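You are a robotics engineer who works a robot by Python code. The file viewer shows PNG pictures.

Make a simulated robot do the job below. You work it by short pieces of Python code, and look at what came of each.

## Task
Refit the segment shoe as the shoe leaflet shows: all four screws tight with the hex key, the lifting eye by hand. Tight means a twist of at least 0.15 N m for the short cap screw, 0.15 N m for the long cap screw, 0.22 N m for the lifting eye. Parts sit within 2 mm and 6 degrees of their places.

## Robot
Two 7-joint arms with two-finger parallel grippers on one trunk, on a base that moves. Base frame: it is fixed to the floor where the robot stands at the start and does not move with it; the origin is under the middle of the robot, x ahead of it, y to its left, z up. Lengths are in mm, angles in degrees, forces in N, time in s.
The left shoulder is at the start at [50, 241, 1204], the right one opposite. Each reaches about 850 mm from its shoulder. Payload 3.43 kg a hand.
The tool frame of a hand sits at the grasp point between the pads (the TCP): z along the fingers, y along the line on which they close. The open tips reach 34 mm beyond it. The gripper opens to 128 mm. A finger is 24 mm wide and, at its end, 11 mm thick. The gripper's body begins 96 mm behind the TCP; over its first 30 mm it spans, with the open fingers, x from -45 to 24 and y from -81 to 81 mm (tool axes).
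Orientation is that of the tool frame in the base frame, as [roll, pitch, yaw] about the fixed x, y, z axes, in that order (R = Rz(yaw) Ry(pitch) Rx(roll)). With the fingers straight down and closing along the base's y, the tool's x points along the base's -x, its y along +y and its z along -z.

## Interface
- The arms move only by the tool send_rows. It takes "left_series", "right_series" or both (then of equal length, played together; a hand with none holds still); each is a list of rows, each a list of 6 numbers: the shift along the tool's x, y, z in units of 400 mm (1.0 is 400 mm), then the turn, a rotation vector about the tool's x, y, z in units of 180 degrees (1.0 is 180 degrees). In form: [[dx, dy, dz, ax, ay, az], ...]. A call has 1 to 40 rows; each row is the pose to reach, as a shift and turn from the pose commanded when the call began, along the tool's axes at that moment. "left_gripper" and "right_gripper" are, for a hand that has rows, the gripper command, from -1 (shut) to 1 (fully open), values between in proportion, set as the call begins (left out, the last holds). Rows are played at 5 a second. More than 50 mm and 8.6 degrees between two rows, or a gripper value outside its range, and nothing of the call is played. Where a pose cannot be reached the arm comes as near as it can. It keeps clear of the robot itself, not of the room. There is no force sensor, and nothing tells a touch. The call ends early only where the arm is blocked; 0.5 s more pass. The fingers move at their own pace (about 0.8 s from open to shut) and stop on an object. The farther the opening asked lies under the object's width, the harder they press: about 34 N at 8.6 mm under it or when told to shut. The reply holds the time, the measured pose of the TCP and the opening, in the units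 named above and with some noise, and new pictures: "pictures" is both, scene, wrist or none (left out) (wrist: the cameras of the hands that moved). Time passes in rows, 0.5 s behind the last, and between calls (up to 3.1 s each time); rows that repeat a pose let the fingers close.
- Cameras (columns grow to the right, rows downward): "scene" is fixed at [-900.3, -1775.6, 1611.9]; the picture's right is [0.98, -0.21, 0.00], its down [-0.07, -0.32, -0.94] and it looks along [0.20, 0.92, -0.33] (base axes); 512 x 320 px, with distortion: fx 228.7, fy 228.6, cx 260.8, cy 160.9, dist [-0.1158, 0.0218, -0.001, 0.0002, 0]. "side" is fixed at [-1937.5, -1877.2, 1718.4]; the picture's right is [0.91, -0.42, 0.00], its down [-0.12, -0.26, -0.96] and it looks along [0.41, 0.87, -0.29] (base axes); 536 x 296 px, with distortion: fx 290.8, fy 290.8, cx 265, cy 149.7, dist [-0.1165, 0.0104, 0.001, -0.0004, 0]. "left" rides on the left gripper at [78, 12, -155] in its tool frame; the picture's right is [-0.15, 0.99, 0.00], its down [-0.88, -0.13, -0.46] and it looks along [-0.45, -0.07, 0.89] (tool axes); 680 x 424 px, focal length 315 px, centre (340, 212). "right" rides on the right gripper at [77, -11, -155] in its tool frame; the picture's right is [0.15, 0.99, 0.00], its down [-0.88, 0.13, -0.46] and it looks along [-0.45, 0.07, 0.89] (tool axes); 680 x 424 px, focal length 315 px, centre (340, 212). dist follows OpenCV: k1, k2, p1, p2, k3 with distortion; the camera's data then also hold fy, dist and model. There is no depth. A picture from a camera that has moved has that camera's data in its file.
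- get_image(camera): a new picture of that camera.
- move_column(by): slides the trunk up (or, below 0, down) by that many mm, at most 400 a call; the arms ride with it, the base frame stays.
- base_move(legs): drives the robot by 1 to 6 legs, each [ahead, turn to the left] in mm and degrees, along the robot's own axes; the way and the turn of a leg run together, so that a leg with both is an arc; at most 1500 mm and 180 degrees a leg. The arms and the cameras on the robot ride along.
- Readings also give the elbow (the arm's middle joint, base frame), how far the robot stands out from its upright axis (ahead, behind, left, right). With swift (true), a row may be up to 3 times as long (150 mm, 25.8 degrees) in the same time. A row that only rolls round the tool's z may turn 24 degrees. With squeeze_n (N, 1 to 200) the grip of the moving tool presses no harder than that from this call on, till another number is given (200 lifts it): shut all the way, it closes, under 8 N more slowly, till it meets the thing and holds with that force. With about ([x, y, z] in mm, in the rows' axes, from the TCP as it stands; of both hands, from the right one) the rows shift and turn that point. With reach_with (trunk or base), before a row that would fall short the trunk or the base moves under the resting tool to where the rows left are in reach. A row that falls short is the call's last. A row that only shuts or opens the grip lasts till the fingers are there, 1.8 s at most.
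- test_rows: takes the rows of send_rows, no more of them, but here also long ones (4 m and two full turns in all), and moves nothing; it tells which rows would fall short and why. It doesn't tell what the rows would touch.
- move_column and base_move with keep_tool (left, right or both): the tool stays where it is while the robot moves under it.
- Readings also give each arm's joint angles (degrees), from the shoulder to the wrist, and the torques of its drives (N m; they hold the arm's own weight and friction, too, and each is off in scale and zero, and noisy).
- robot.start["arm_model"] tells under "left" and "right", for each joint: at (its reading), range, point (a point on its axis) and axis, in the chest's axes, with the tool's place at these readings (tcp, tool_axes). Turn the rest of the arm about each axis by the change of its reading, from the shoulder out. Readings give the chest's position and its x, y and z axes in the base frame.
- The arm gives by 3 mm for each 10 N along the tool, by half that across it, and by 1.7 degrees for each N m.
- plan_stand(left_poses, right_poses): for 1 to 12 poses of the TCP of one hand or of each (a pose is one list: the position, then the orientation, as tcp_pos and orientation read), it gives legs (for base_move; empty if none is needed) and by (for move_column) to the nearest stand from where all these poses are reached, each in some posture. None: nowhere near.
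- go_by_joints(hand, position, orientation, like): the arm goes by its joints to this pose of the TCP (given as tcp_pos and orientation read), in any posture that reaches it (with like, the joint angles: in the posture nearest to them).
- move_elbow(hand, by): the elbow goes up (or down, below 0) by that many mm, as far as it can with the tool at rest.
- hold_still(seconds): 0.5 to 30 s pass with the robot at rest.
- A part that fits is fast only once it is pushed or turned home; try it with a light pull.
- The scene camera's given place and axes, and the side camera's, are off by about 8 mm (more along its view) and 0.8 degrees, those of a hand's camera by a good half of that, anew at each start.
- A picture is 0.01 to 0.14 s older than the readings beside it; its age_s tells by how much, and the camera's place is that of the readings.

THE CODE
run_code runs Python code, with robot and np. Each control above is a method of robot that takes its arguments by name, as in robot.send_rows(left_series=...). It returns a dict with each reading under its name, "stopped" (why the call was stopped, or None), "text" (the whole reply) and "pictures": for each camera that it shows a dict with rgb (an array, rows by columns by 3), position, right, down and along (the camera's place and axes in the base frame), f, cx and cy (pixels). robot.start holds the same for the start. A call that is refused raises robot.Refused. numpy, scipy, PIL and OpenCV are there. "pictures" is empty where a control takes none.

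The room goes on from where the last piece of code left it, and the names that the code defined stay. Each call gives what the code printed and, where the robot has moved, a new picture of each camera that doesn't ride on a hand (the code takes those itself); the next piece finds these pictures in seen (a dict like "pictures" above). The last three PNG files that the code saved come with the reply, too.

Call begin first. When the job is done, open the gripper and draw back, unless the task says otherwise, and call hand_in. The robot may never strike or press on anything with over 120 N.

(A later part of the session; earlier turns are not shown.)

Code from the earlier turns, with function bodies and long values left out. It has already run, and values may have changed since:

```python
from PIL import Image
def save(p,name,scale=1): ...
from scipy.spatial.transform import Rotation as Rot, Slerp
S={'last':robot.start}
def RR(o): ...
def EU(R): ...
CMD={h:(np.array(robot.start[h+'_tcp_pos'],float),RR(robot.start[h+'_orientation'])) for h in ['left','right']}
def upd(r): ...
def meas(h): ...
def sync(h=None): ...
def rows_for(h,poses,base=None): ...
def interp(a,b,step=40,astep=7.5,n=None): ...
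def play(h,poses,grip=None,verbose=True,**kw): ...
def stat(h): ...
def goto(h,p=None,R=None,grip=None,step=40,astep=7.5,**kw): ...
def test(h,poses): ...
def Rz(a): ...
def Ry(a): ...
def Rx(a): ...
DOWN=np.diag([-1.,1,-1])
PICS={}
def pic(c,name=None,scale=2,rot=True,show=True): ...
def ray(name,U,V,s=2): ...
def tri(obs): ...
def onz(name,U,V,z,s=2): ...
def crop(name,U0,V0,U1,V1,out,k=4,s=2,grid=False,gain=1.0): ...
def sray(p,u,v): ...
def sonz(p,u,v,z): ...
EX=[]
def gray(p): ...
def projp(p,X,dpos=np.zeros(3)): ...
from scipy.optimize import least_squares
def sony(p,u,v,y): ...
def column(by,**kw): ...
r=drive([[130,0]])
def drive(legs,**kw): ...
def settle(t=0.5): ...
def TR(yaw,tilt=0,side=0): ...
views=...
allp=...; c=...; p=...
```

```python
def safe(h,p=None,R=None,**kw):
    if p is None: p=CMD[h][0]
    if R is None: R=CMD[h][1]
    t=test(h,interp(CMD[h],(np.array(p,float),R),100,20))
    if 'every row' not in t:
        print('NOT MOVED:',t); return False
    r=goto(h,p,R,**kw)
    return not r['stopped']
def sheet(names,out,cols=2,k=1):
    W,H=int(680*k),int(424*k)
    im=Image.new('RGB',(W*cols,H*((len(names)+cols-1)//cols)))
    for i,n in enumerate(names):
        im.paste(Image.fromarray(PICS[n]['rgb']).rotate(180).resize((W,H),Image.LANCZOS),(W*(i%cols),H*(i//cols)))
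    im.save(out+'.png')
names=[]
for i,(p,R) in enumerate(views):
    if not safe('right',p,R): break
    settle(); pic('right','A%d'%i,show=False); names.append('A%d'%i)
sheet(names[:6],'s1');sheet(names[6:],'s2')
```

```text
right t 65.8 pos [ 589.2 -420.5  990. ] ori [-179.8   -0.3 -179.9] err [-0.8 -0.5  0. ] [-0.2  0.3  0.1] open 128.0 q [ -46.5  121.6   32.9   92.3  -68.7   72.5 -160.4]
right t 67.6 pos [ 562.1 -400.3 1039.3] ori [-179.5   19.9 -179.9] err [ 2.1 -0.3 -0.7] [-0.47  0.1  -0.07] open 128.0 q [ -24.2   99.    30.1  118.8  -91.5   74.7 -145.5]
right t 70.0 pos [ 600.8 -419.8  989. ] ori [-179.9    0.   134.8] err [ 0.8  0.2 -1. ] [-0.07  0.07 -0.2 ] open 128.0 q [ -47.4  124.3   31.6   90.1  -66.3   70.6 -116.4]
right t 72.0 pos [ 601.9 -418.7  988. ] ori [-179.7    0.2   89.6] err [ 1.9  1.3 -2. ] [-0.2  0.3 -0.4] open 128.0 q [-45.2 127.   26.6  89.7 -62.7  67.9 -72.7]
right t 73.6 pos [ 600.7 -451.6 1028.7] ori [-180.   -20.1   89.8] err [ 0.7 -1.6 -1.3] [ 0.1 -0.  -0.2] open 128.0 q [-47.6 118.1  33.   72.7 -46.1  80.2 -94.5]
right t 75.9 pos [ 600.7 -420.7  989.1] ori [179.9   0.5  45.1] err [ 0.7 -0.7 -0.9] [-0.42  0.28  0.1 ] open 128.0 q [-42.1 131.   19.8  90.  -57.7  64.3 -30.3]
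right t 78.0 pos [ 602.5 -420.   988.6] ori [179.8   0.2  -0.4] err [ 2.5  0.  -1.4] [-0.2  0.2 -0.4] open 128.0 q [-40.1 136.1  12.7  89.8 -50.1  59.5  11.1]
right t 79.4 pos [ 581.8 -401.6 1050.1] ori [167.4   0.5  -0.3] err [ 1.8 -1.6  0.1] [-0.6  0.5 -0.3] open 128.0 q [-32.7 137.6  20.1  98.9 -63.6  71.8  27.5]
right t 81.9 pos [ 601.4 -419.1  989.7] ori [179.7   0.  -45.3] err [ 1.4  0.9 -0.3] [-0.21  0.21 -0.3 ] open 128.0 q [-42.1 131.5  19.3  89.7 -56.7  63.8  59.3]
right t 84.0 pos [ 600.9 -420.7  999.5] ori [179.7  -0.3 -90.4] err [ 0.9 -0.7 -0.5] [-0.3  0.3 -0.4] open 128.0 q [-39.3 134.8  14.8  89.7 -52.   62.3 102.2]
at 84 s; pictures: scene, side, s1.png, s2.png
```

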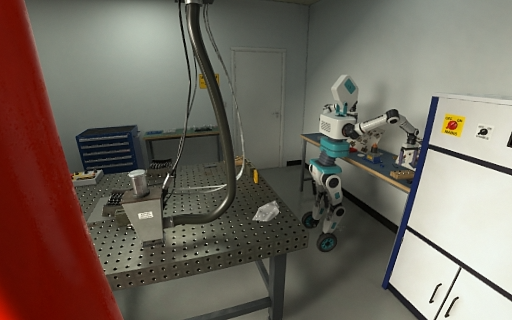

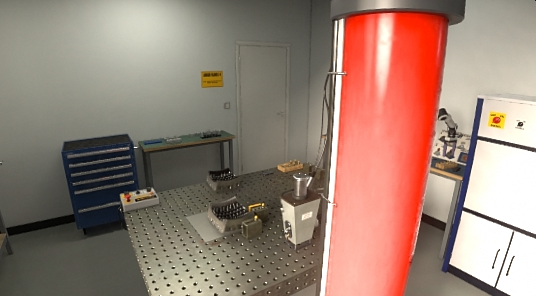

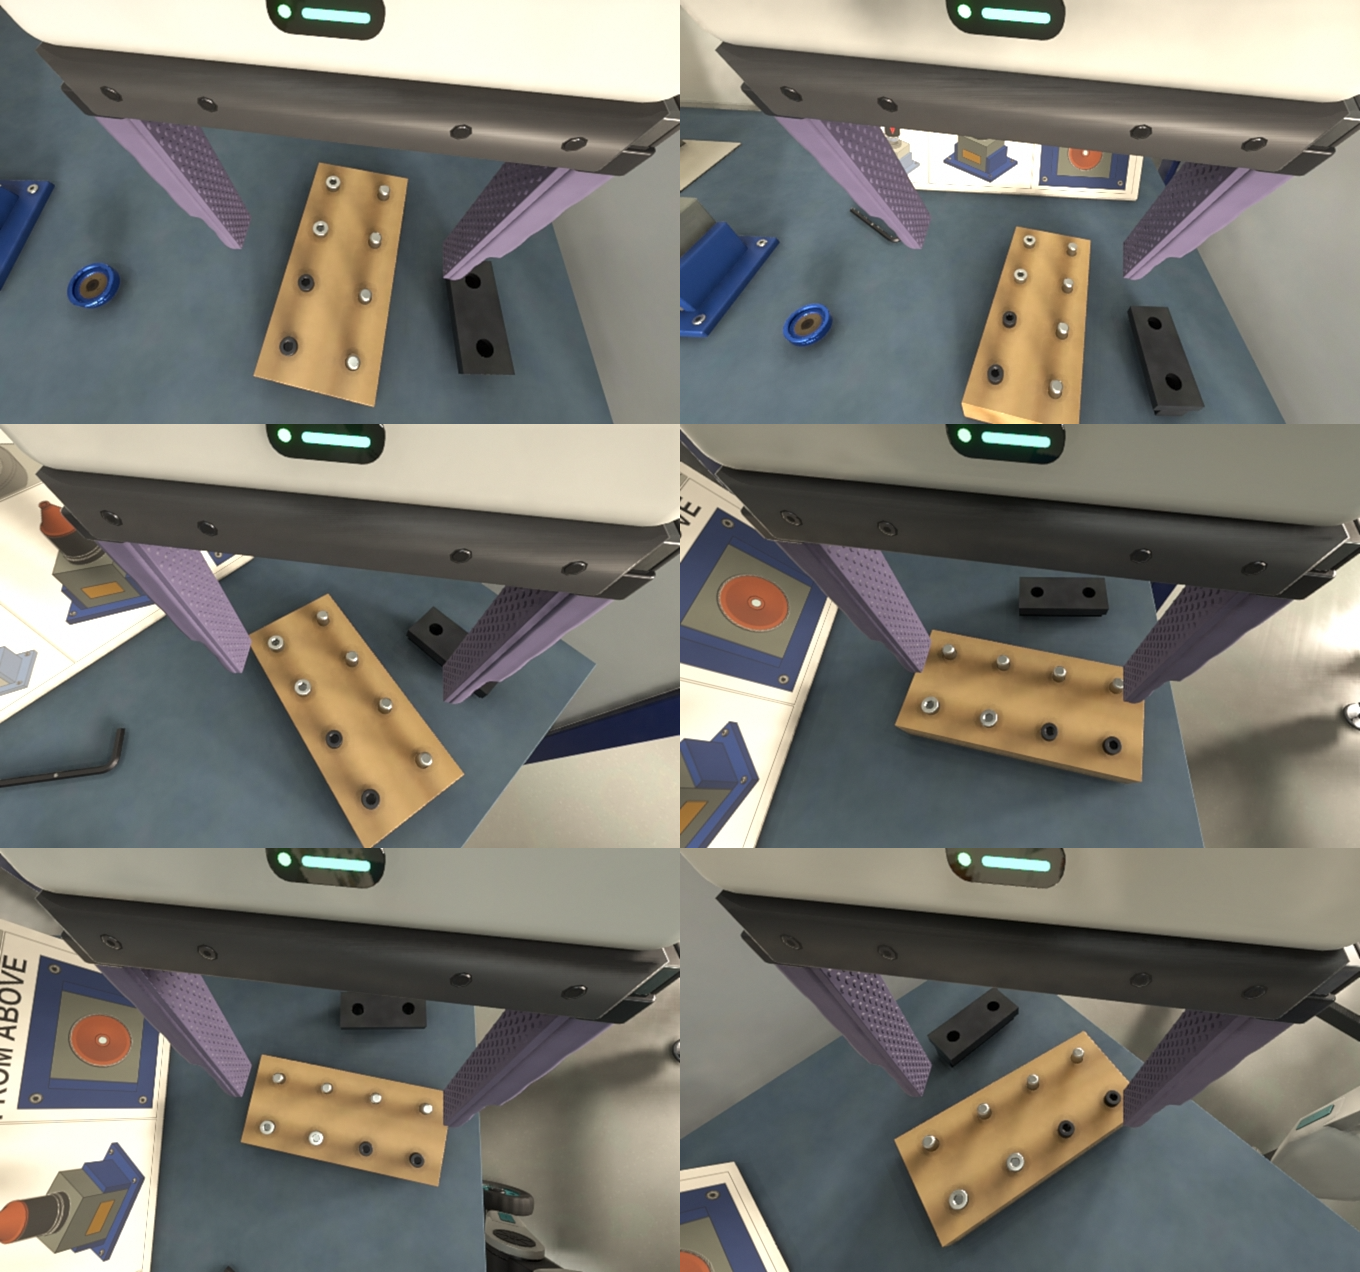

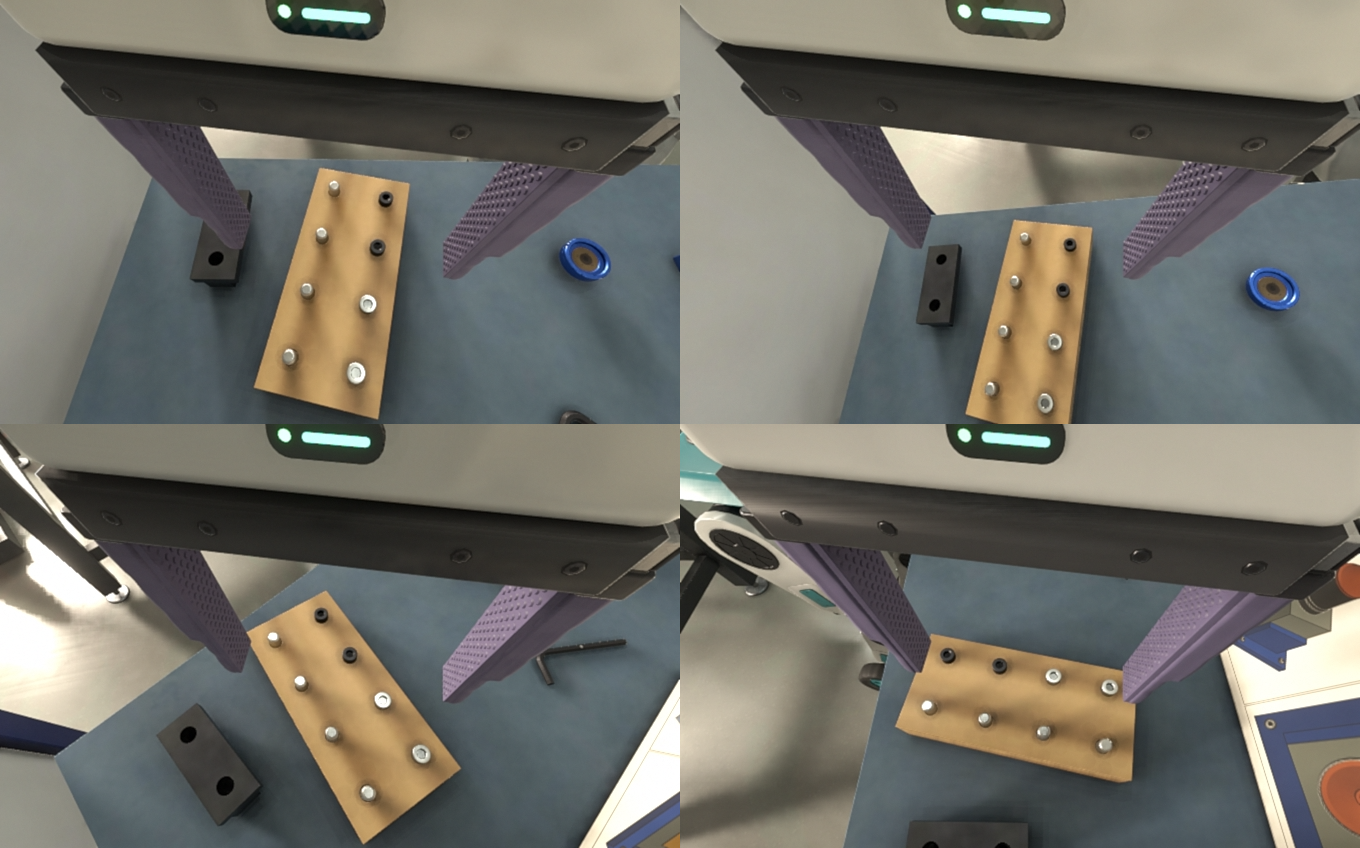

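```python
F0=314.9
def nominal(h):
    ts=[];Rs=[]
    for p in list(PICS.values())+[e[1] for e in EX]:
        if p.get('cam')==h:
            tp,tR=p['tcp']
            ts.append(tR.T@(p['position']-tp)); Rs.append(tR.T@np.c_[-p['right'],-p['down'],p['along']])
    return np.mean(ts,0),Rot.from_matrix(np.array(Rs)).mean().as_matrix(),np.std(ts,0),np.degrees(np.std((Rot.from_matrix(np.array(Rs)).mean().inv()*Rot.from_matrix(np.array(Rs))).as_rotvec(),0))
NOM={h:nominal(h) for h in CMD}
print(NOM)
MOUNT={h:(NOM[h][0].copy(),NOM[h][1].copy()) for h in CMD}
def tcp_of(p):
    h=p['cam'];tp,tR=p['tcp']
    Rc=Rot.from_matrix(np.c_[-p['right'],-p['down'],p['along']]).as_matrix()
    R2=Rc@NOM[h][1].T; p2=p['position']-R2@NOM[h][0]
    return (tp+p2)/2, Rot.from_matrix(np.array([tR,R2])).mean().as_matrix()
def cam_from(tcp,mount):
    return tcp[0]+tcp[1]@mount[0], tcp[1]@mount[1]
def cam(p):
    if isinstance(p,str): p=PICS[p]
    return cam_from(p.get('fit') or tcp_of(p),MOUNT[p['cam']])
def proj(C,X):
    D=(np.atleast_2d(X)-C[0])@C[1]
    return np.c_[340+F0*D[:,0]/D[:,2],212+F0*D[:,1]/D[:,2]]
def ray(n,U,V,s=2):
    C=cam(n); d=C[1]@np.array([(U/s-340)/F0,(V/s-212)/F0,1]); return C[0],d/np.linalg.norm(d)
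def pert(T,x): return T[0]+x[:3], Rot.from_rotvec(np.radians(x[3:6])).as_matrix()@T[1]
OBS={
'A0':((0,0),dict(c1=(254,375),c2=(374,406),c3=(408,178),c4=(320,163),k1=(485,348),k2=(473,281),ring=(93,285),b1=(288,345),b2=(306,282),s1=(320,228),s2=(333,182))),
'A1':((680,0),dict(c1=(962,403),c3=(1091,240),c4=(1017,226),k1=(1174,381),k2=(1154,323),ring=(807,324),b1=(995,372),b2=(1010,317),s1=(1021,274),s2=(1029,240))),
'A2':((0,424),dict(c2=(464,774),c3=(328,593),k2=(436,629),b1=(371,799),b2=(334,738),s1=(303,687),s2=(275,642),hc=(112,767),hs=(121,730))),
'A3':((680,424),dict(c1=(1142,781),c4=(895,725),c3=(933,630),k1=(1089,592),k2=(1037,592),b1=(1112,745),b2=(1049,731),s1=(988,717),s2=(930,705))),
'A4':((0,848),dict(c1=(439,1186),c4=(241,1141),c3=(262,1054),k1=(408,1008),k2=(358,1008),b1=(416,1160),b2=(365,1148),s1=(316,1138),s2=(267,1127))),
'A5':((680,848),dict(c4=(944,1246),c3=(894,1139),c2=(1084,1032),k1=(993,1006),k2=(953,1036),b1=(1113,1097),b2=(1066,1128),s1=(1015,1161),s2=(958,1198))),
'A6':((0,0),dict(c2=(320,168),c1=(409,183),c4=(378,419),c3=(254,387),k2=(216,258),ring=(586,259),b1=(385,198),b2=(377,246),s1=(368,303),s2=(356,373))),
'A7':((680,0),dict(c2=(1014,220),c1=(1092,227),c3=(966,413),k1=(941,259),k2=(934,305),ring=(1273,288),b1=(1070,243),b2=(1063,289),s1=(1055,341),s2=(1046,403))),
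'A8':((0,424),dict(c1=(326,591),c4=(461,768),c3=(364,843),k1=(188,735),k2=(225,786),b1=(321,614),b2=(350,654),s1=(382,700),s2=(421,754),hc=(538,656),hs=(550,683))),
'A9':((680,424),dict(c1=(931,634),c2=(896,727),c3=(1131,781),b1=(948,654),b2=(1000,665),s1=(1053,676),s2=(1109,687)))}
obsA={n:{k:np.array(v,float)-o for k,v in d.items()} for n,(o,d) in OBS.items()}
def bundle(obs,hands,spx=0.6,sp=0.45,sr=0.06,fixmount=False):
    keys=sorted({k for d in obs.values() for k in d}); names=list(obs)
    X0=np.array([tri([(n,*obs[n][k],1) for n in names if k in obs[n]])[0] for k in keys])
    T0=[tcp_of(PICS[n]) for n in names]
    nh=len(hands)
    def un(x):
        M={h:pert(MOUNT[h] if fixmount else NOM[h][:2],x[6*i:6*i+6]) for i,h in enumerate(hands)}
        return M,x[6*nh:6*nh+6*len(names)].reshape(-1,6),X0+x[6*nh+6*len(names):].reshape(-1,3)
    def f(x,det=False):
        M,dT,X=un(x); r=[]
        for i,n in enumerate(names):
            C=cam_from(pert(T0[i],dT[i]),M[PICS[n]['cam']]); ks=list(obs[n])
            r.append((proj(C,X[[keys.index(k) for k in ks]])-np.array([obs[n][k] for k in ks])).ravel())
        r=np.concatenate(r)
        if det: return r
        return np.r_[r/spx,(dT/[sp,sp,sp,sr,sr,sr]).ravel(),(x[:6*nh].reshape(-1,6)/[5,5,5,.6,.6,.6]).ravel()*(1000 if fixmount else 1)]
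    s=least_squares(f,np.zeros(6*nh+6*len(names)+3*len(keys)),loss='soft_l1',f_scale=2)
    M,dT,X=un(s.x); cov=np.linalg.inv(s.jac.T@s.jac)
    print('px rms',f(s.x,True).std(),'max',abs(f(s.x,True)).max(),'mount',s.x[:6*nh],'sd',np.sqrt(np.diag(cov))[:6*nh],'dT rms',dT.std(0))
    return M,dict(zip(keys,X)),dT
M,XA,dT=bundle(obsA,['right'])
for k,v in XA.items(): print(k,v)
print(dT)
MOUNT.update(M)
```

```text
{'left': (array([  78.03,   10.97, -155.22]), array([[ 0.15,  0.88, -0.45],
       [-0.99,  0.13, -0.07],
       [-0.  ,  0.46,  0.89]]), array([1.09, 0.48, 0.71]), array([0.08, 0.05, 0.06])), 'right': (array([  76.96,  -11.72, -155.07]), array([[-0.15,  0.88, -0.45],
       [-0.99, -0.13,  0.07],
       [ 0.  ,  0.46,  0.89]]), array([1.03, 0.88, 0.78]), array([0.06, 0.09, 0.07]))}
px rms 0.35666945315284077 max 1.2133613180649832 mount [-2.76  1.47 -4.1  -0.23 -0.28  0.01] sd [0.92 0.72 2.08 0.08 0.13 0.39] dT rms [0.37 0.42 0.18 0.02 0.01 0.02]
b1 [ 529.87 -390.33  902.  ]
b2 [ 577.67 -393.94  901.94]
c1 [ 506.79 -369.28  895.21]
c2 [ 500.68 -456.6   893.57]
c3 [ 691.89 -470.03  895.19]
c4 [ 698.26 -382.49  894.39]
hc [ 677.43 -231.85  858.46]
hs [ 701.25 -250.09  863.04]
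k1 [ 550.97 -537.54  887.93]
k2 [ 602.4  -530.79  887.52]
ring [ 553.35 -206.83  876.35]
s1 [ 624.98 -397.3   902.47]
s2 [ 673.14 -400.52  901.61]
[[ 0.63  0.2   0.11  0.01 -0.01  0.02]
 [-0.26  0.1  -0.06  0.    0.01  0.01]
 [-0.01  0.17 -0.35  0.01  0.   -0.03]
 [ 0.09 -0.69  0.33 -0.02 -0.01  0.01]
 [-0.58  0.39 -0.05  0.01  0.02  0.01]
 [ 0.23  0.48  0.2   0.01  0.    0.  ]
 [-0.41 -0.45 -0.19 -0.02  0.01  0.  ]
 [-0.05  0.3   0.01  0.03 -0.   -0.04]
 [-0.14 -0.75  0.04 -0.02  0.01 -0.  ]
 [ 0.57 -0.   -0.04 -0.   -0.02  0.01]]
at 84 s; pictures: none, as the robot has not moved
```

```python
BLOCK_HOME=(np.array([599.4,-419.6]),-4.0)
def roll(h,ang,step=22,dz=0,grip=None,about=None,verbose=True):
    # roll about the tool z by ang (deg, + = clockwise from above when pointing down)
    n=max(1,int(np.ceil(abs(ang)/step)));p0,R0=CMD[h]
    poses=[]
    for i in range(1,n+1):
        R=R0@Rz(ang*i/n); p=p0+R0@np.array([0,0,dz*i/n])
        if about is not None: p=p+R0@about-R@about
        poses.append((p,R))
    k=int(170/(abs(ang)/n)) if ang else n
    for i in range(0,n,k):
        r=play(h,poses[i:i+k],grip,verbose=False)
        if r['stopped']: break
    if verbose: stat(h)
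    return r
roll('right',-266)
safe('right',[599.4,-419.6,960],TR(-4))
goto('right',[599.4,-419.6,925],step=15)
settle();pic('right','g1');
```

```text
right t 87.9 pos [ 601.8 -419.1  998.1] ori [-179.8   -0.4  176. ] err [ 1.8  0.9 -1.9] [-0.17  0.41  0.  ] open 128.0 q [ -53.3  119.9   43.9   89.5  -72.2   78.  -155.7]
right t 88.8 pos [ 601.4 -418.4  956.7] ori [-179.8   -0.4  175.6] err [ 2.   1.2 -3.3] [-0.17  0.41 -0.4 ] open 128.0 q [ -56.7  120.8   40.3   90.1  -72.8   71.1 -154.9]
right t 89.7 pos [ 599.9 -419.4  921.7] ori [-179.8   -0.5  175.6] err [ 0.5  0.2 -3.3] [-0.16  0.51 -0.4 ] open 128.0 q [ -58.5  123.2   35.    89.3  -71.    64.2 -155.8]
at 90 s; pictures: scene, side, g1.png
```

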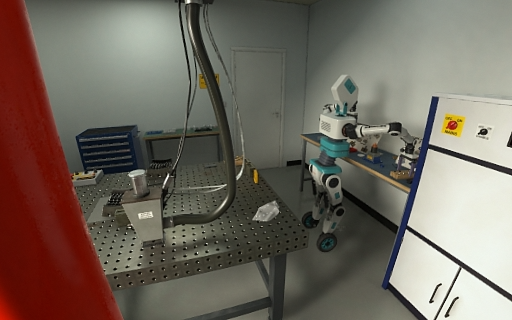

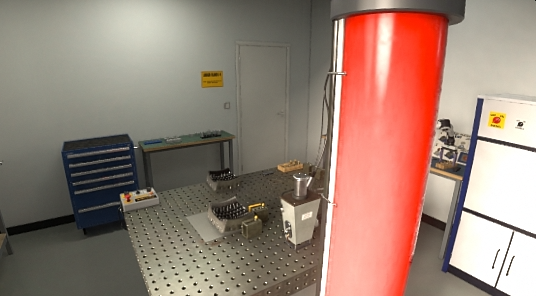

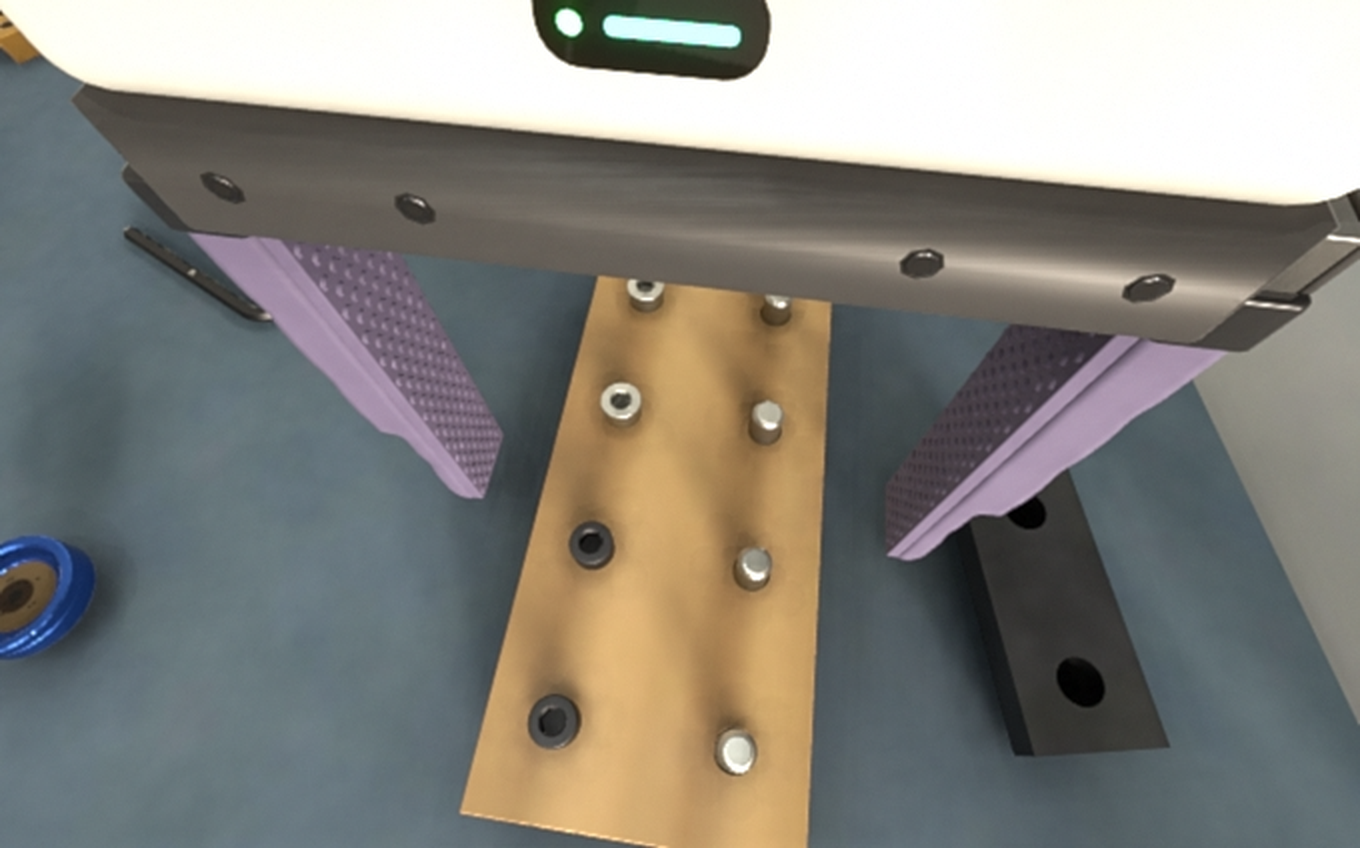

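```python
sync('right')
goto('right',[599.4,-419.6,902],TR(-4),step=10)
play('right',[CMD['right']]*6,grip=0.1)
goto('right',[599.4,-419.6,912],step=3)
settle();pic('right','g2',scale=1.5);
```

```text
right t 91.2 pos [ 598.9 -419.3  900.8] ori [-179.8    0.1  176.2] err [-0.5  0.3 -1.2] [-0.21 -0.09  0.2 ] open 128.0 q [ -59.5  125.    31.3   89.3  -70.    59.  -156.3]
right t 93.2 pos [ 600.4 -421.4  902.4] ori [179.9   0.1 176.2] err [ 1.  -1.8  0.4] [ 0.09 -0.11  0.2 ] open 87.5 q [ -59.4  124.5   31.4   89.3  -69.9   58.9 -156.9]
right t 94.5 pos [ 601.6 -421.   911.5] ori [-180.     0.1  176.2] err [ 2.2 -1.4 -0.5] [-0.01 -0.1   0.2 ] open 87.5 q [ -58.1  124.5   31.5   89.2  -69.4   60.4 -157.1]
at 95 s; pictures: scene, side, g2.png
```

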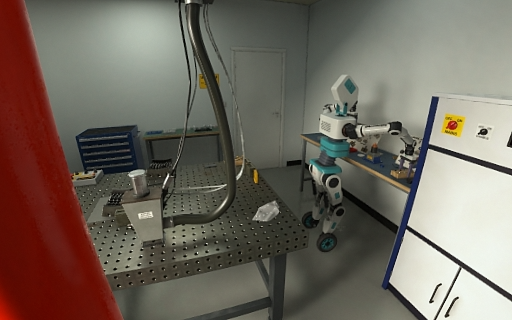

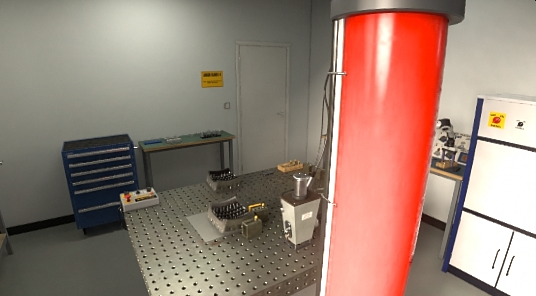

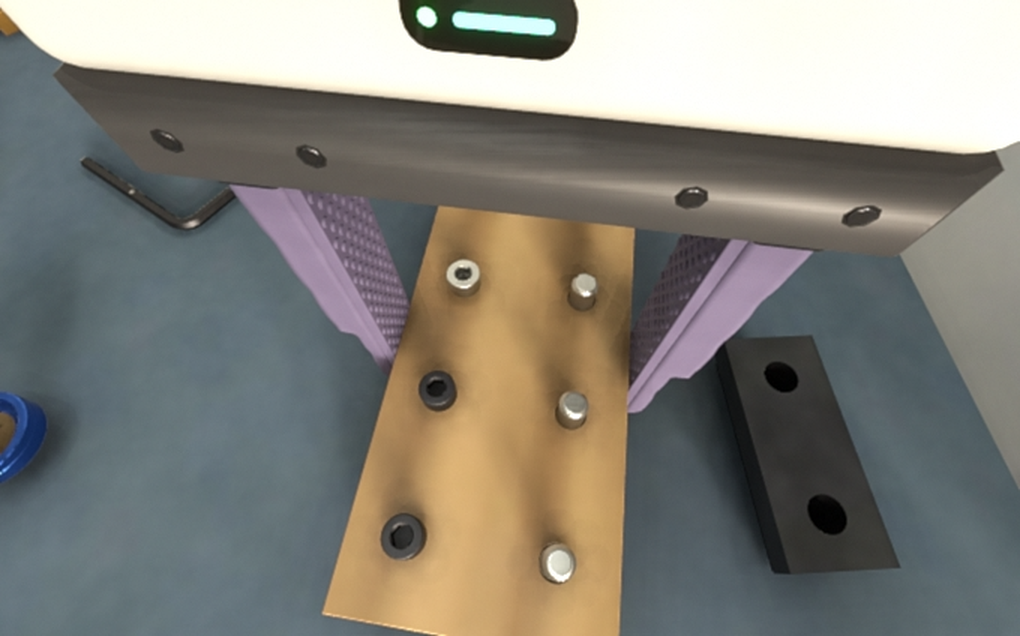

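```python
for z in (902,912):
    a=onz('g2',403,537,z,1.5);b=onz('g2',436,388,z,1.5);c=onz('g2',463,273,z,1.5)
    print(z,a,b,c,np.linalg.norm(a-c))
print(onz('g2',827,514,887.8,1.5),onz('g2',781,377,887.8,1.5))
print(S['last']['right_joint torques'])
```

```text
902 [ 530.77 -390.93  902.  ] [ 581.64 -393.86  902.  ] [ 632.95 -397.46  902.  ] 102.38054478333073
912 [ 530.49 -393.05  912.  ] [ 578.34 -395.81  912.  ] [ 626.59 -399.19  912.  ] 96.29613551411673
[ 550.8  -537.69  887.8 ] [ 602.24 -530.78  887.8 ]
[14.22, 3.9, 7.78, -3.35, 0.13, 0.14, 0.24]
at 95 s; pictures: none, as the robot has not moved
```

```python
goto('right',[590,-419.6,1000],step=15)
goto('right',[520,-380,1120],step=20)
goto('right',[490,-250,1130],step=20)
def legs_to(x,y,hd,back=False):
    a=S['last']['robot x, y, heading']
    d=np.hypot(x-a[0],y-a[1]);th=np.degrees(np.arctan2(y-a[1],x-a[0]))
    if back: th+=180;d=-d
    w=lambda t:(t+180)%360-180
    return [[0,float(w(th-a[2]))],[float(d),0],[0,float(w(hd-th))]]
lg=legs_to(85,604,7);print(lg)
drive(lg)
pic('right','g3',scale=1);pic('left','g4',scale=1.5);
```

```text
right t 96.6 pos [ 591.4 -422.4 1001.4] ori [-180.     0.1  176.2] err [ 1.4 -2.8  1.4] [-0.01 -0.1   0.2 ] open 87.5 q [ -44.1  122.1   31.1   92.3  -67.2   72.6 -157.2]
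right t 98.6 pos [ 518.8 -380.1 1121.5] ori [-180.     0.2  176.2] err [-1.2 -0.1  1.5] [-0.01 -0.2   0.2 ] open 87.5 q [ -20.   117.6   31.4  106.5  -62.8   90.6 -147.2]
right t 100.5 pos [ 489.3 -250.2 1129.7] ori [-180.     0.2  176.3] err [-0.7 -0.2 -0.3] [-0.01 -0.2   0.3 ] open 87.5 q [ -23.2  131.8   41.3  118.1  -51.8   81.3 -127.8]
[[0, 94.2884459706055], [605.7960878051293, 0], [0, -87.2884459706055]]
robot [102.3, 607.5, 6.1] stands [408.0, 280.0, 560.0, 537.0] chest [101.2, 606.2, 1205.2]
left t 112.5 pos [ 433.   901.7 1150.5] ori [ 179.7    0.  -174. ] err [ 0.32 -0.17  0.6 ] [ 0.3   0.03 -0.3 ] open 128.2 q [ 114.5   59.   -83.1  115.3  -65.7  109.2 -118.7]
right t 112.5 pos [ 485.3  393.1 1130.1] ori [-180.     0.1 -178. ] err [-0.67 -0.27 -0.3 ] [ 0.  -0.1 -0.1] open 87.5 q [ -23.2  131.8   41.3  117.8  -51.7   81.4 -128. ]
at 113 s; pictures: scene, side, g3.png, g4.png
```

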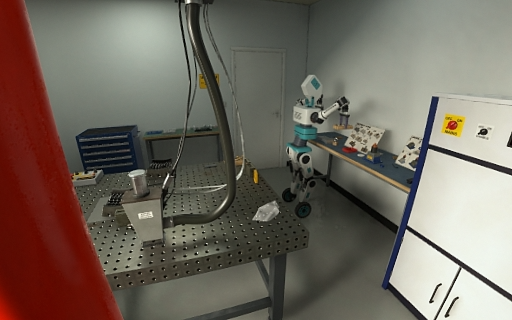

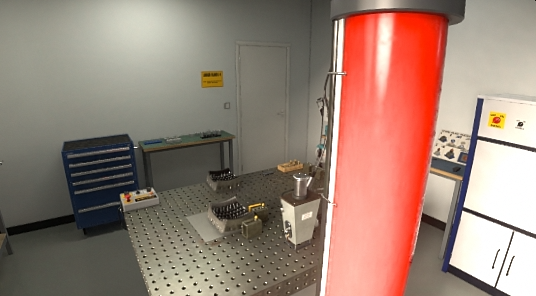

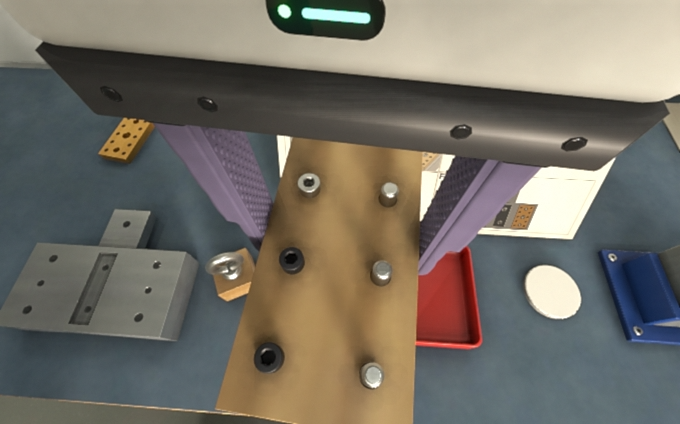

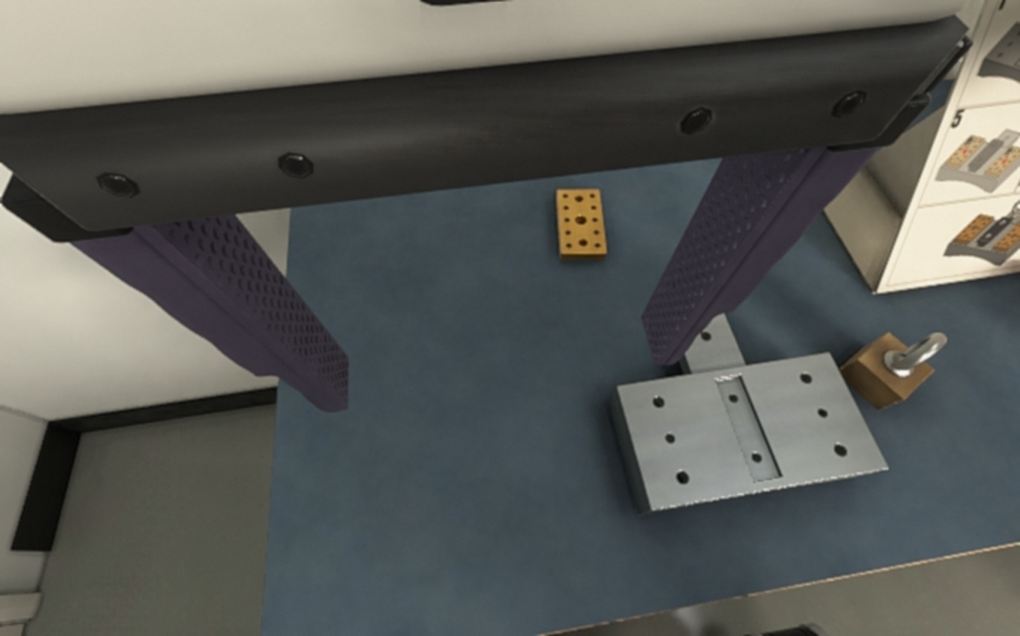

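```python
print('tray',onz('L2',1013,605,880),onz('L2',1088,783,880),onz('L2',1258,770,880),'g3',onz('g3',480,345,880,1),onz('g3',470,250,880,1))
print('eyeblock',[onz('L2',u,v,885) for u,v in [(790,680),(728,712),(697,654)]])
print('eyeblock',[onz('g4',u,v,885,1.5) for u,v in [(935,370),(900,400),(889,333),(855,362)]])
print('shoe',[onz('g4',u,v,895,1.5) for u,v in [(617,386),(828,353),(888,468),(651,510)]])
print('shoe',[onz('g3',u,v,895,1) for u,v in [(37,243),(184,252),(160,335)]])
print(tri([('g4',806,378,1.5),('g3',157,265,1)]),tri([('g4',658,401,1.5),('g3',53,258,1)]),tri([('g4',841,450,1.5),('g3',139,317,1)]))
print('plate',tri([('g4',581,220,1.5),('g3',126,135,1)]))
print('leaflet',onz('g4',878,292,857,1.5),onz('g3',575,238,857,1))
```

```text
tray [575.37 339.93 880.  ] [453.18 325.89 880.  ] [471.95 221.55 880.  ] g3 [473.99 222.   880.  ] [594.79 233.11 880.  ]
eyeblock [array([497.49, 507.87, 885.  ]), array([471.09, 549.33, 885.  ]), array([510.01, 574.44, 885.  ])]
eyeblock [array([497.07, 497.81, 885.  ]), array([469.79, 542.88, 885.  ]), array([536.9 , 525.32, 885.  ]), array([508.31, 569.95, 885.  ])]
shoe [array([491.03, 801.96, 895.  ]), array([514.66, 599.73, 895.  ]), array([409.76, 585.98, 895.  ]), array([385.7 , 789.79, 895.  ])]
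shoe [array([493.06, 810.83, 895.  ]), array([516.81, 610.76, 895.  ]), array([414.65, 596.56, 895.  ])]
(array([490.5 , 632.99, 902.06]), array([1.63, 1.63])) (array([475.09, 769.65, 901.74]), array([1.55, 1.55])) (array([426.71, 625.21, 902.69]), array([2., 2.]))
plate (array([703.04, 808.21, 871.02]), array([2.04, 2.04]))
leaflet [598.34 491.93 857.  ] [652.31  72.15 857.  ]
at 113 s; pictures: none, as the robot has not moved
```

```python
safe('right',[475,419,1000],TR(6.5),step=20)
goto('right',[475,419,945],TR(6.5),step=15)
settle();pic('right','g5',scale=1.5);
```

```text
right t 114.4 pos [475.7 418.4 997.7] ori [ 179.8    0.4 -173.6] err [ 0.7 -0.6 -2.3] [ 0.24 -0.38 -0.1 ] open 87.5 q [ -40.6  134.3   38.5  128.2  -69.7   62.1 -118.1]
right t 115.5 pos [475.8 419.7 942.7] ori [ 179.8    0.4 -173.6] err [ 0.8  0.7 -2.3] [ 0.24 -0.38 -0.1 ] open 87.5 q [ -48.2  137.2   34.6  127.9  -78.4   54.2 -113.7]
at 116 s; pictures: scene, side, g5.png
```

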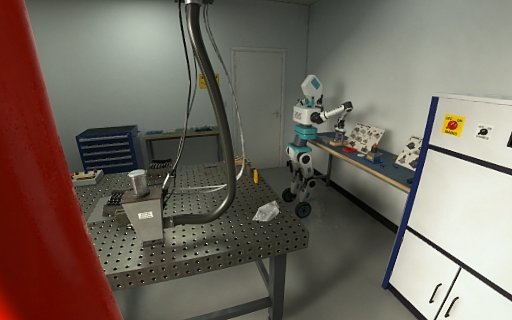

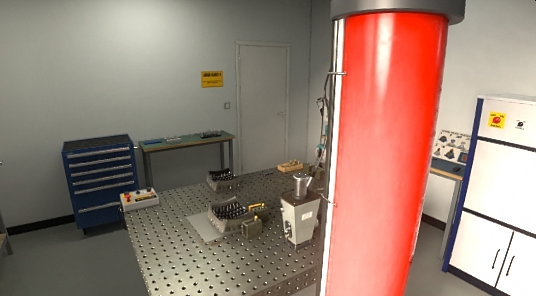

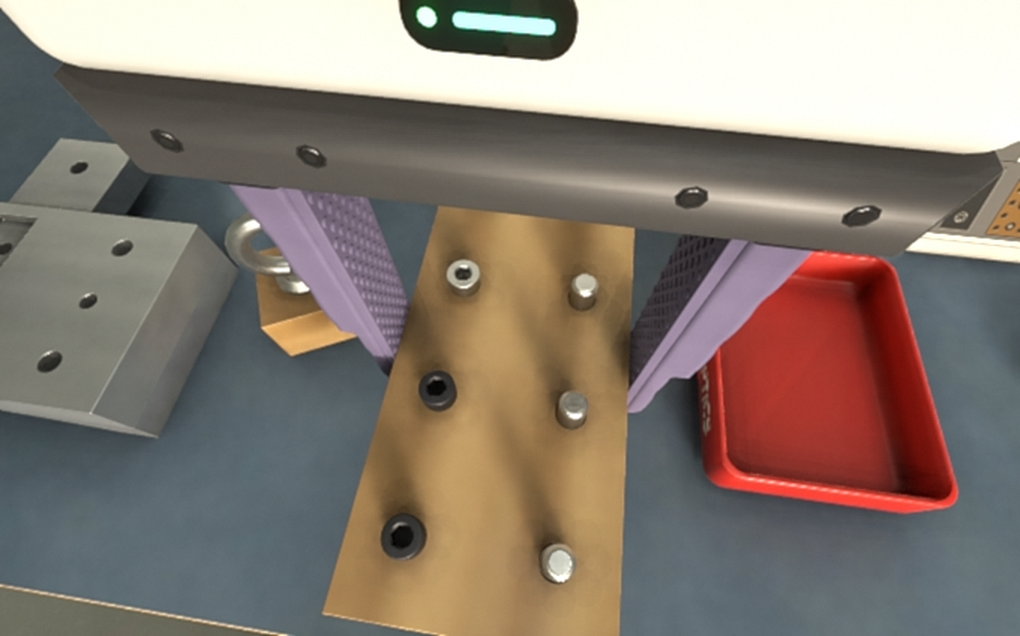

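```python
def resync_R(h): CMD[h]=(CMD[h][0],meas(h)[1])
def G(op): return op/64.-1
resync_R('right')
goto('right',[475,419,910],TR(6.5),step=10)
for z in (905,903,901.5):
    goto('right',[475,419,z],step=2); print(S['last']['right_joint torques'])
play('right',[CMD['right']]*4,grip=G(102))
goto('right',[475,419,1020],step=20)
goto('left',[430,950,1120],TR(6))
SH=np.array([465,703.])
views=[([465,700,975],TR(7)),([440,690,1000],TR(7,28)),([500,700,1010],TR(7,-22)),([465,700,975],TR(50)),([465,700,975],TR(-38)),([465,700,975],TR(-83)),([465,670,990],TR(-83,-30)),([465,700,975],TR(-128)),([465,700,975],TR(-173)),([465,690,1000],TR(-173,0,-28)),([465,700,975],TR(-218)),([465,700,975],TR(-263))]
names=[]
goto('right',[470,600,1030],grip=1)
for i,(p,R) in enumerate(views):
    resync_R('right')
    if not safe('right',p,R,verbose=False): continue
    settle(); pic('right','B%d'%i,show=False); names.append('B%d'%i); print(i,np.array(S['last']['right_joint angles']))
sheet(names,'s1',3,0.7)
```

```text
right t 117.3 pos [474.  418.2 908.4] ori [-179.9   -0.4 -173.7] err [-1.  -0.8 -1.6] [-0.14  0.39 -0.2 ] open 87.5 q [ -53.5  139.3   32.7  126.7  -83.5   50.  -110.8]
right t 118.2 pos [474.6 417.4 903.3] ori [-179.9   -0.3 -173.6] err [-0.4 -1.6 -1.7] [-0.13  0.29 -0.1 ] open 87.5 q [ -54.4  139.8   32.5  126.3  -84.3   49.4 -110.4]
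[12.36, 1.43, 6.22, -1.91, 0.15, 0.04, 0.16]
right t 118.6 pos [475.9 417.4 903.1] ori [ 179.9    0.  -173.5] err [ 0.9 -1.6  0.1] [0.1  0.01 0.  ] open 87.5 q [ -54.4  139.4   32.2  126.5  -85.    49.  -110.3]
[12.53, 1.11, 5.59, -1.3, 0.25, 0.36, 0.26]
right t 119.0 pos [475.8 417.4 902.9] ori [ 179.9    0.2 -173.6] err [ 0.8 -1.6  1.4] [ 0.12 -0.19 -0.1 ] open 87.5 q [ -54.5  139.5   32.1  126.5  -85.2   48.9 -110. ]
[11.65, 1.28, 5.47, -1.68, 0.0, 0.12, 0.27]
right t 120.4 pos [475.2 418.1 900.9] ori [-179.8   -0.5 -173.4] err [ 0.2 -0.9 -0.6] [-0.26  0.47  0.1 ] open 101.7 q [ -54.9  140.    32.4  125.9  -84.4   49.2 -110.4]
right t 122.1 pos [ 477.4  419.9 1022.3] ori [-180.    -0.2 -173.5] err [2.4 0.9 2.3] [-0.02  0.2   0.  ] open 101.7 q [ -37.9  134.4   40.   126.3  -65.1   65.8 -120.9]
left t 123.0 pos [ 428.9  948.  1119.7] ori [-180.     0.1 -173.9] err [-1.1 -2.  -0.3] [ 0.01 -0.1   0.1 ] open 128.2 q [ 110.5   67.6  -83.6  116.9  -70.8  108.7 -127.1]
right t 124.3 pos [ 472.3  538.8 1025.6] ori [-179.9   -0.2 -173.6] err [  2.3 -61.2  -4.4] [-0.12  0.19 -0.1 ] open 127.6 q [-66.1 146.9  75.1 118.5 -72.8  79.8 -99.2]
NOT MOVED: right hand would fall short: row 1, 2 (row 1: joint 1, 2 at its end (1 is at the shoulder); short by 56.0 mm and 0.0 degrees; another posture of the arm reaches the last pose; with reach_with the robot looks for a place from which the rows are in reach)
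NOT MOVED: right hand would fall short: row 1, 2 (row 1: joint 1, 2 at its end (1 is at the shoulder); short by 48.0 mm and 13.0 degrees; another posture of the arm reaches the last pose; with reach_with the robot looks for a place from which the rows are in reach)
NOT MOVED: right hand would fall short: row 1, 2 (row 1: joint 1, 2 at its end (1 is at the shoulder); short by 53.0 mm and 10.0 degrees; another posture of the arm reaches the last pose; with reach_with the robot looks for a place from which the rows are in reach)
NOT MOVED: right hand would fall short: row 1, 2, 3 (row 1: joint 1, 2 at its end (1 is at the shoulder); short by 37.0 mm and 13.0 degrees; another posture of the arm reaches the last pose; with reach_with the robot looks for a place from which the rows are in reach)
NOT MOVED: right hand would fall short: row 1, 2, 3 (row 1: joint 1, 2 at its end (1 is at the shoulder); short by 37.0 mm and 13.0 degrees; another posture of the arm reaches the last pose; with reach_with the robot looks for a place from which the rows are in reach)
NOT MOVED: right hand would fall short: row 1, 2, 3, 4, 5 (row 1: joint 1, 2 at its end (1 is at the shoulder); short by 22.0 mm and 15.0 degrees; another posture of the arm reaches the last pose; with reach_with the robot looks for a place from which the rows are in reach)
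6 [-61.9 144.   54.8 122.2 -66.1  35.2 -23.3]
NOT MOVED: right hand would fall short: row 1, 2, 3 (row 1: joint 1, 2 at its end (1 is at the shoulder); short by 4.0 mm and 6.0 degrees; another posture of the arm reaches the last pose; with reach_with the robot looks for a place from which the rows are in reach)
NOT MOVED: right hand would fall short: row 2, 3, 4, 5 (row 2: joint 1, 2 at its end (1 is at the shoulder); short by 7.0 mm and 12.0 degrees; another posture of the arm reaches the last pose; with reach_with the robot looks for a place from which the rows are in reach)
9 [-64.8 147.   62.  120.1 -69.7  41.3  73.7]
NOT MOVED: right hand would fall short: row 1, 2, 3 (row 1: joint 1, 2 at its end (1 is at the shoulder); short by 9.0 mm and 15.0 degrees; another posture of the arm reaches the last pose; with reach_with the robot looks for a place from which the rows are in reach)
NOT MOVED: right hand would fall short: row 1, 2, 3, 4, 5 (row 1: joint 1, 2 at its end (1 is at the shoulder); short by 5.0 mm and 12.0 degrees; another posture of the arm reaches the last pose; with reach_with the robot looks for a place from which the rows are in reach)
at 131 s; pictures: scene, side, s1.png
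```

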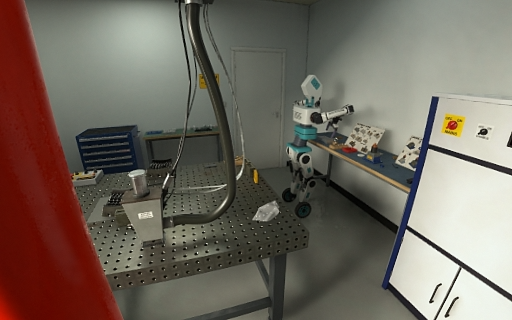

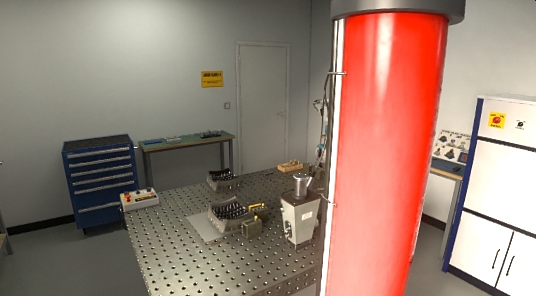

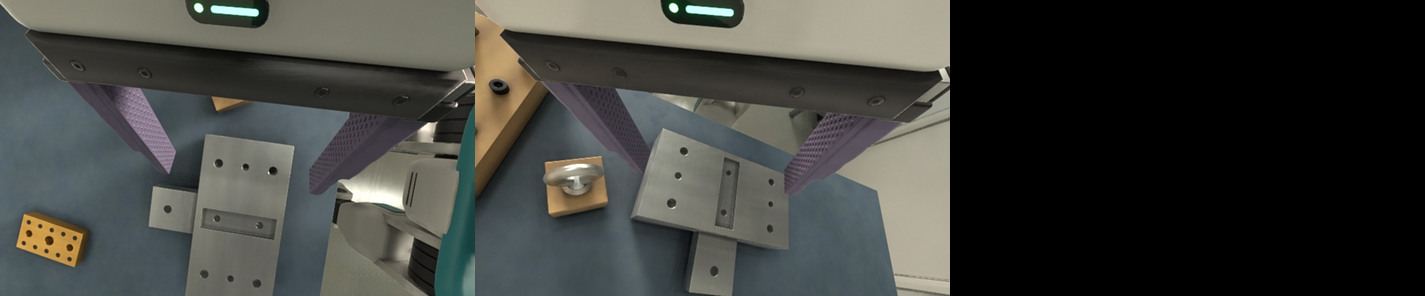

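```python
print(S['last']['text'])
def play(h,poses,grip=None,verbose=True,**kw):
    r=None
    for i in range(0,len(poses),40):
        ch=poses[i:i+40]
        a={h+'_series':rows_for(h,ch)}
        if grip is not None: a[h+'_gripper']=float(grip)
        a.update(kw)
        r=upd(robot.send_rows(**a))
        if r['stopped'] or 'short' in r['text']:
            print('STOPPED',r['stopped'],'|',[l for l in r['text'].split('\n') if 'short' in l]); sync(h); r['stopped']=r['stopped'] or 'short'; break
        CMD[h]=(np.array(ch[-1][0],float),ch[-1][1])
    if verbose: stat(h)
    return r
sync('right')
AM=robot.start['arm_model']
def chest():
    r=S['last'];return np.array(r['chest position']),np.array(r['chest axes']).T
def fk(h,q,ch=None):
    m=AM[h];R=np.eye(3);t=np.zeros(3);pts=[];axs=[]
    for i in range(7):
        a=np.array(m['axis'][i]);c=np.array(m['point'][i])
        pts.append(R@c+t);axs.append(R@a)
        Q=Rot.from_rotvec(a/np.linalg.norm(a)*np.radians(q[i]-m['at'][i])).as_matrix()
        t=R@(c-Q@c)+t;R=R@Q
    cp,cR=ch or chest()
    return cp+cR@(R@np.array(m['tcp'])+t),cR@R@np.array(m['tool_axes']).T,cp+np.array(pts)@cR.T,np.array(axs)@cR.T
LIM=np.array(AM['left']['range'])
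def ik(h,p,R,q0,w=0.02,ch=None):
    q0=np.array(q0,float)
    def f(q):
        a,b,_,_=fk(h,q,ch)
        return np.r_[a-p,5*np.degrees(Rot.from_matrix(b@R.T).as_rotvec()),w*(q-q0)]
    s=least_squares(f,np.clip(q0,LIM[:,0]+1.1,LIM[:,1]-1.1),bounds=(LIM[:,0]+1,LIM[:,1]-1))
    return s.x,np.linalg.norm(s.fun[:6])
for h in CMD: print(fk(h,S['last'][h+'_joint angles'])[0],meas(h)[0])
for dz in (0,-100):
  ch=(chest()[0]+[0,0,dz],chest()[1])
  for p in ([475,419,930],[465,630,930],[455,770,930],[475,419,1100]):
    for q0 in ([90,40,-80,100,-70,90,0],[60,50,-50,100,-70,90,0]):
        q,e=ik('right',np.array(p,float),TR(120),q0,ch=ch); print(dz,p,q.round(),round(e,1),fk('right',q,ch)[2][3].round())
```

```text
t: 131.2
left_tcp_pos: [429.1, 948.6, 1121.0]
left_orientation: [179.9, -0.1, -173.9]
left_opening: 128.2
left_joint angles: [110.5, 67.7, -83.7, 117.0, -71.0, 108.7, -127.1]
left_joint torques: [9.82, -3.28, 5.78, -1.04, -0.12, -0.02, -0.17]
left_elbow: [218.7, 1142.2, 1259.1]
right_tcp_pos: [466.3, 631.5, 995.2]
right_orientation: [-152.3, 0.1, 6.9]
right_opening: 127.6
right_joint angles: [-64.8, 147.0, 62.0, 120.1, -69.7, 41.3, 73.7]
right_joint torques: [12.44, -1.07, 7.14, -2.32, 0.17, -0.41, 0.17]
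right_elbow: [436.8, 246.1, 1311.8]
trunk travel left (down, up): [-376.0, 25.0]
robot x, y, heading: [102.3, 607.5, 6.1]
stands out: [468.0, 280.0, 584.0, 464.0]
chest position: [100.7, 605.3, 1206.2]
chest axes: [[0.9946, 0.1039, 0.0], [-0.1039, 0.9946, 0.0], [0.0, 0.0, 1.0]]
[ 428.93  948.75 1121.58] [ 429.1  948.6 1121. ]
[466.47 630.35 996.85] [466.3 631.5 995.2]
0 [475, 419, 930] [ 79.  59. -86. 127. -98.  89. 134.] 0.0 [ 376.  135. 1173.]
0 [475, 419, 930] [  51.   53.  -54.  127. -106.  106.  131.] 0.0 [ 362.  151. 1090.]
0 [465, 630, 930] [ 81.  17. -88. 108. -98.  92. 157.] 0.0 [ 480.  330. 1159.]
0 [465, 630, 930] [  58.   12.  -65.  108. -117.  114.  149.] 0.0 [ 445.  352. 1052.]
0 [455, 770, 930] [ 87.  -9. -94.  81. -93.  86. 157.] 0.0 [ 469.  470. 1188.]
0 [455, 770, 930] [  63.  -12.  -70.   81. -122.  109.  149.] 0.0 [ 435.  483. 1078.]
0 [475, 419, 1100] [112.  57. -89. 122. -69. 100. 134.] 0.0 [ 374.  142. 1277.]
0 [475, 419, 1100] [ 89.  53. -62. 122. -75. 113. 138.] 0.0 [ 399.  155. 1213.]
-100 [475, 419, 930] [ 99.  59. -87. 127. -80.  95. 135.] 0.0 [ 377.  136. 1135.]
-100 [475, 419, 930] [ 74.  54. -58. 127. -87. 110. 136.] 0.0 [ 390.  150. 1062.]
-100 [465, 630, 930] [108.  17. -97. 107. -74.  83. 155.] 0.0 [ 470.  331. 1197.]
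-100 [465, 630, 930] [ 81.  14. -70. 107. -93. 109. 158.] 0.0 [ 483.  347. 1067.]
-100 [455, 770, 930] [110. -10. -99.  81. -68.  81. 153.] 0.0 [ 452.  472. 1205.]
-100 [455, 770, 930] [  83.  -12.  -72.   81. -100.  108.  156.] 0.0 [ 464.  483. 1078.]
-100 [475, 419, 1100] [129.  51. -92. 111. -56. 107. 130.] 0.0 [ 362.  159. 1236.]
-100 [475, 419, 1100] [117.  51. -77. 111. -60. 114. 134.] 0.0 [ 385.  164. 1205.]
at 131 s; pictures: none, as the robot has not moved
```

```python
safe('right',[465,520,1100],TR(-173),step=25)
safe('right',[450,400,1220],TR(-100),step=30)
def byj(h,p,R,like=None):
    kw={} if like is None else dict(like=[float(x) for x in like])
    r=upd(robot.go_by_joints(hand=h,position=[float(x) for x in p],orientation=[float(x) for x in EU(R)],**kw))
    if r['stopped']: print('STOPPED',r['stopped']);sync(h)
    else: CMD[h]=(np.array(p,float),R)
    stat(h);return r
q,e=ik('right',np.array([450,400,1200.]),TR(-100),[125,55,-88,115,-60,105,0]);print(q,e)
try:
    r=byj('right',[450,400,1200],TR(-100),q);print(r['text'])
except robot.Refused as ex: print(ex)
```

```text
right t 133.0 pos [ 466.5  519.1 1101.7] ori [-179.6   -0.3    6.8] err [ 1.5 -0.9  1.7] [ 0.43 -0.25 -0.2 ] open 127.6 q [-43.9 145.8  64.4 117.8 -55.4  76.7  70.1]
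right t 135.5 pos [ 449.3  399.2 1218.3] ori [179.9  -0.2  80.3] err [-0.7 -0.8 -1.7] [ 0.18 -0.13  0.3 ] open 127.6 q [-36.5 125.7  76.  112.7 -49.7 105.5 -14.1]
[126.4   56.29 -85.97 115.57 -55.2  110.67  -7.46] 0.0010586057049397453
right t 141.4 pos [ 448.9  400.  1199.9] ori [-179.8    0.1   80. ] err [-1.1  0.  -0.1] [-0.06  0.21 -0.  ] open 127.6 q [127.8  56.4 -87.4 115.3 -54.7 110.3  -8. ]
t: 141.4
left_tcp_pos: [429.5, 948.9, 1120.8]
left_orientation: [179.8, 0.0, -174.5]
left_opening: 128.2
left_joint angles: [110.2, 67.7, -83.4, 117.0, -71.1, 108.7, -127.5]
left_joint torques: [9.77, -2.41, 6.03, -1.24, -0.09, 0.03, -0.17]
left_elbow: [224.5, 1137.5, 1255.7]
right_tcp_pos: [448.9, 400.0, 1199.9]
right_orientation: [-179.8, 0.1, 80.0]
right_opening: 127.6
right_joint angles: [127.8, 56.4, -87.4, 115.3, -54.7, 110.3, -8.0]
right_joint torques: [9.82, -4.08, 6.11, -3.61, 0.04, -0.04, 0.22]
right_elbow: [350.2, 142.7, 1324.8]
trunk travel left (down, up): [-376.0, 25.0]
robot x, y, heading: [102.3, 607.5, 6.1]
stands out: [410.0, 280.0, 585.0, 550.0]
chest position: [100.9, 605.4, 1206.2]
chest axes: [[0.9946, 0.1039, -0.0002], [-0.1039, 0.9946, -0.0001], [0.0002, 0.0002, 1.0]]
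at 141 s; pictures: scene, side
```

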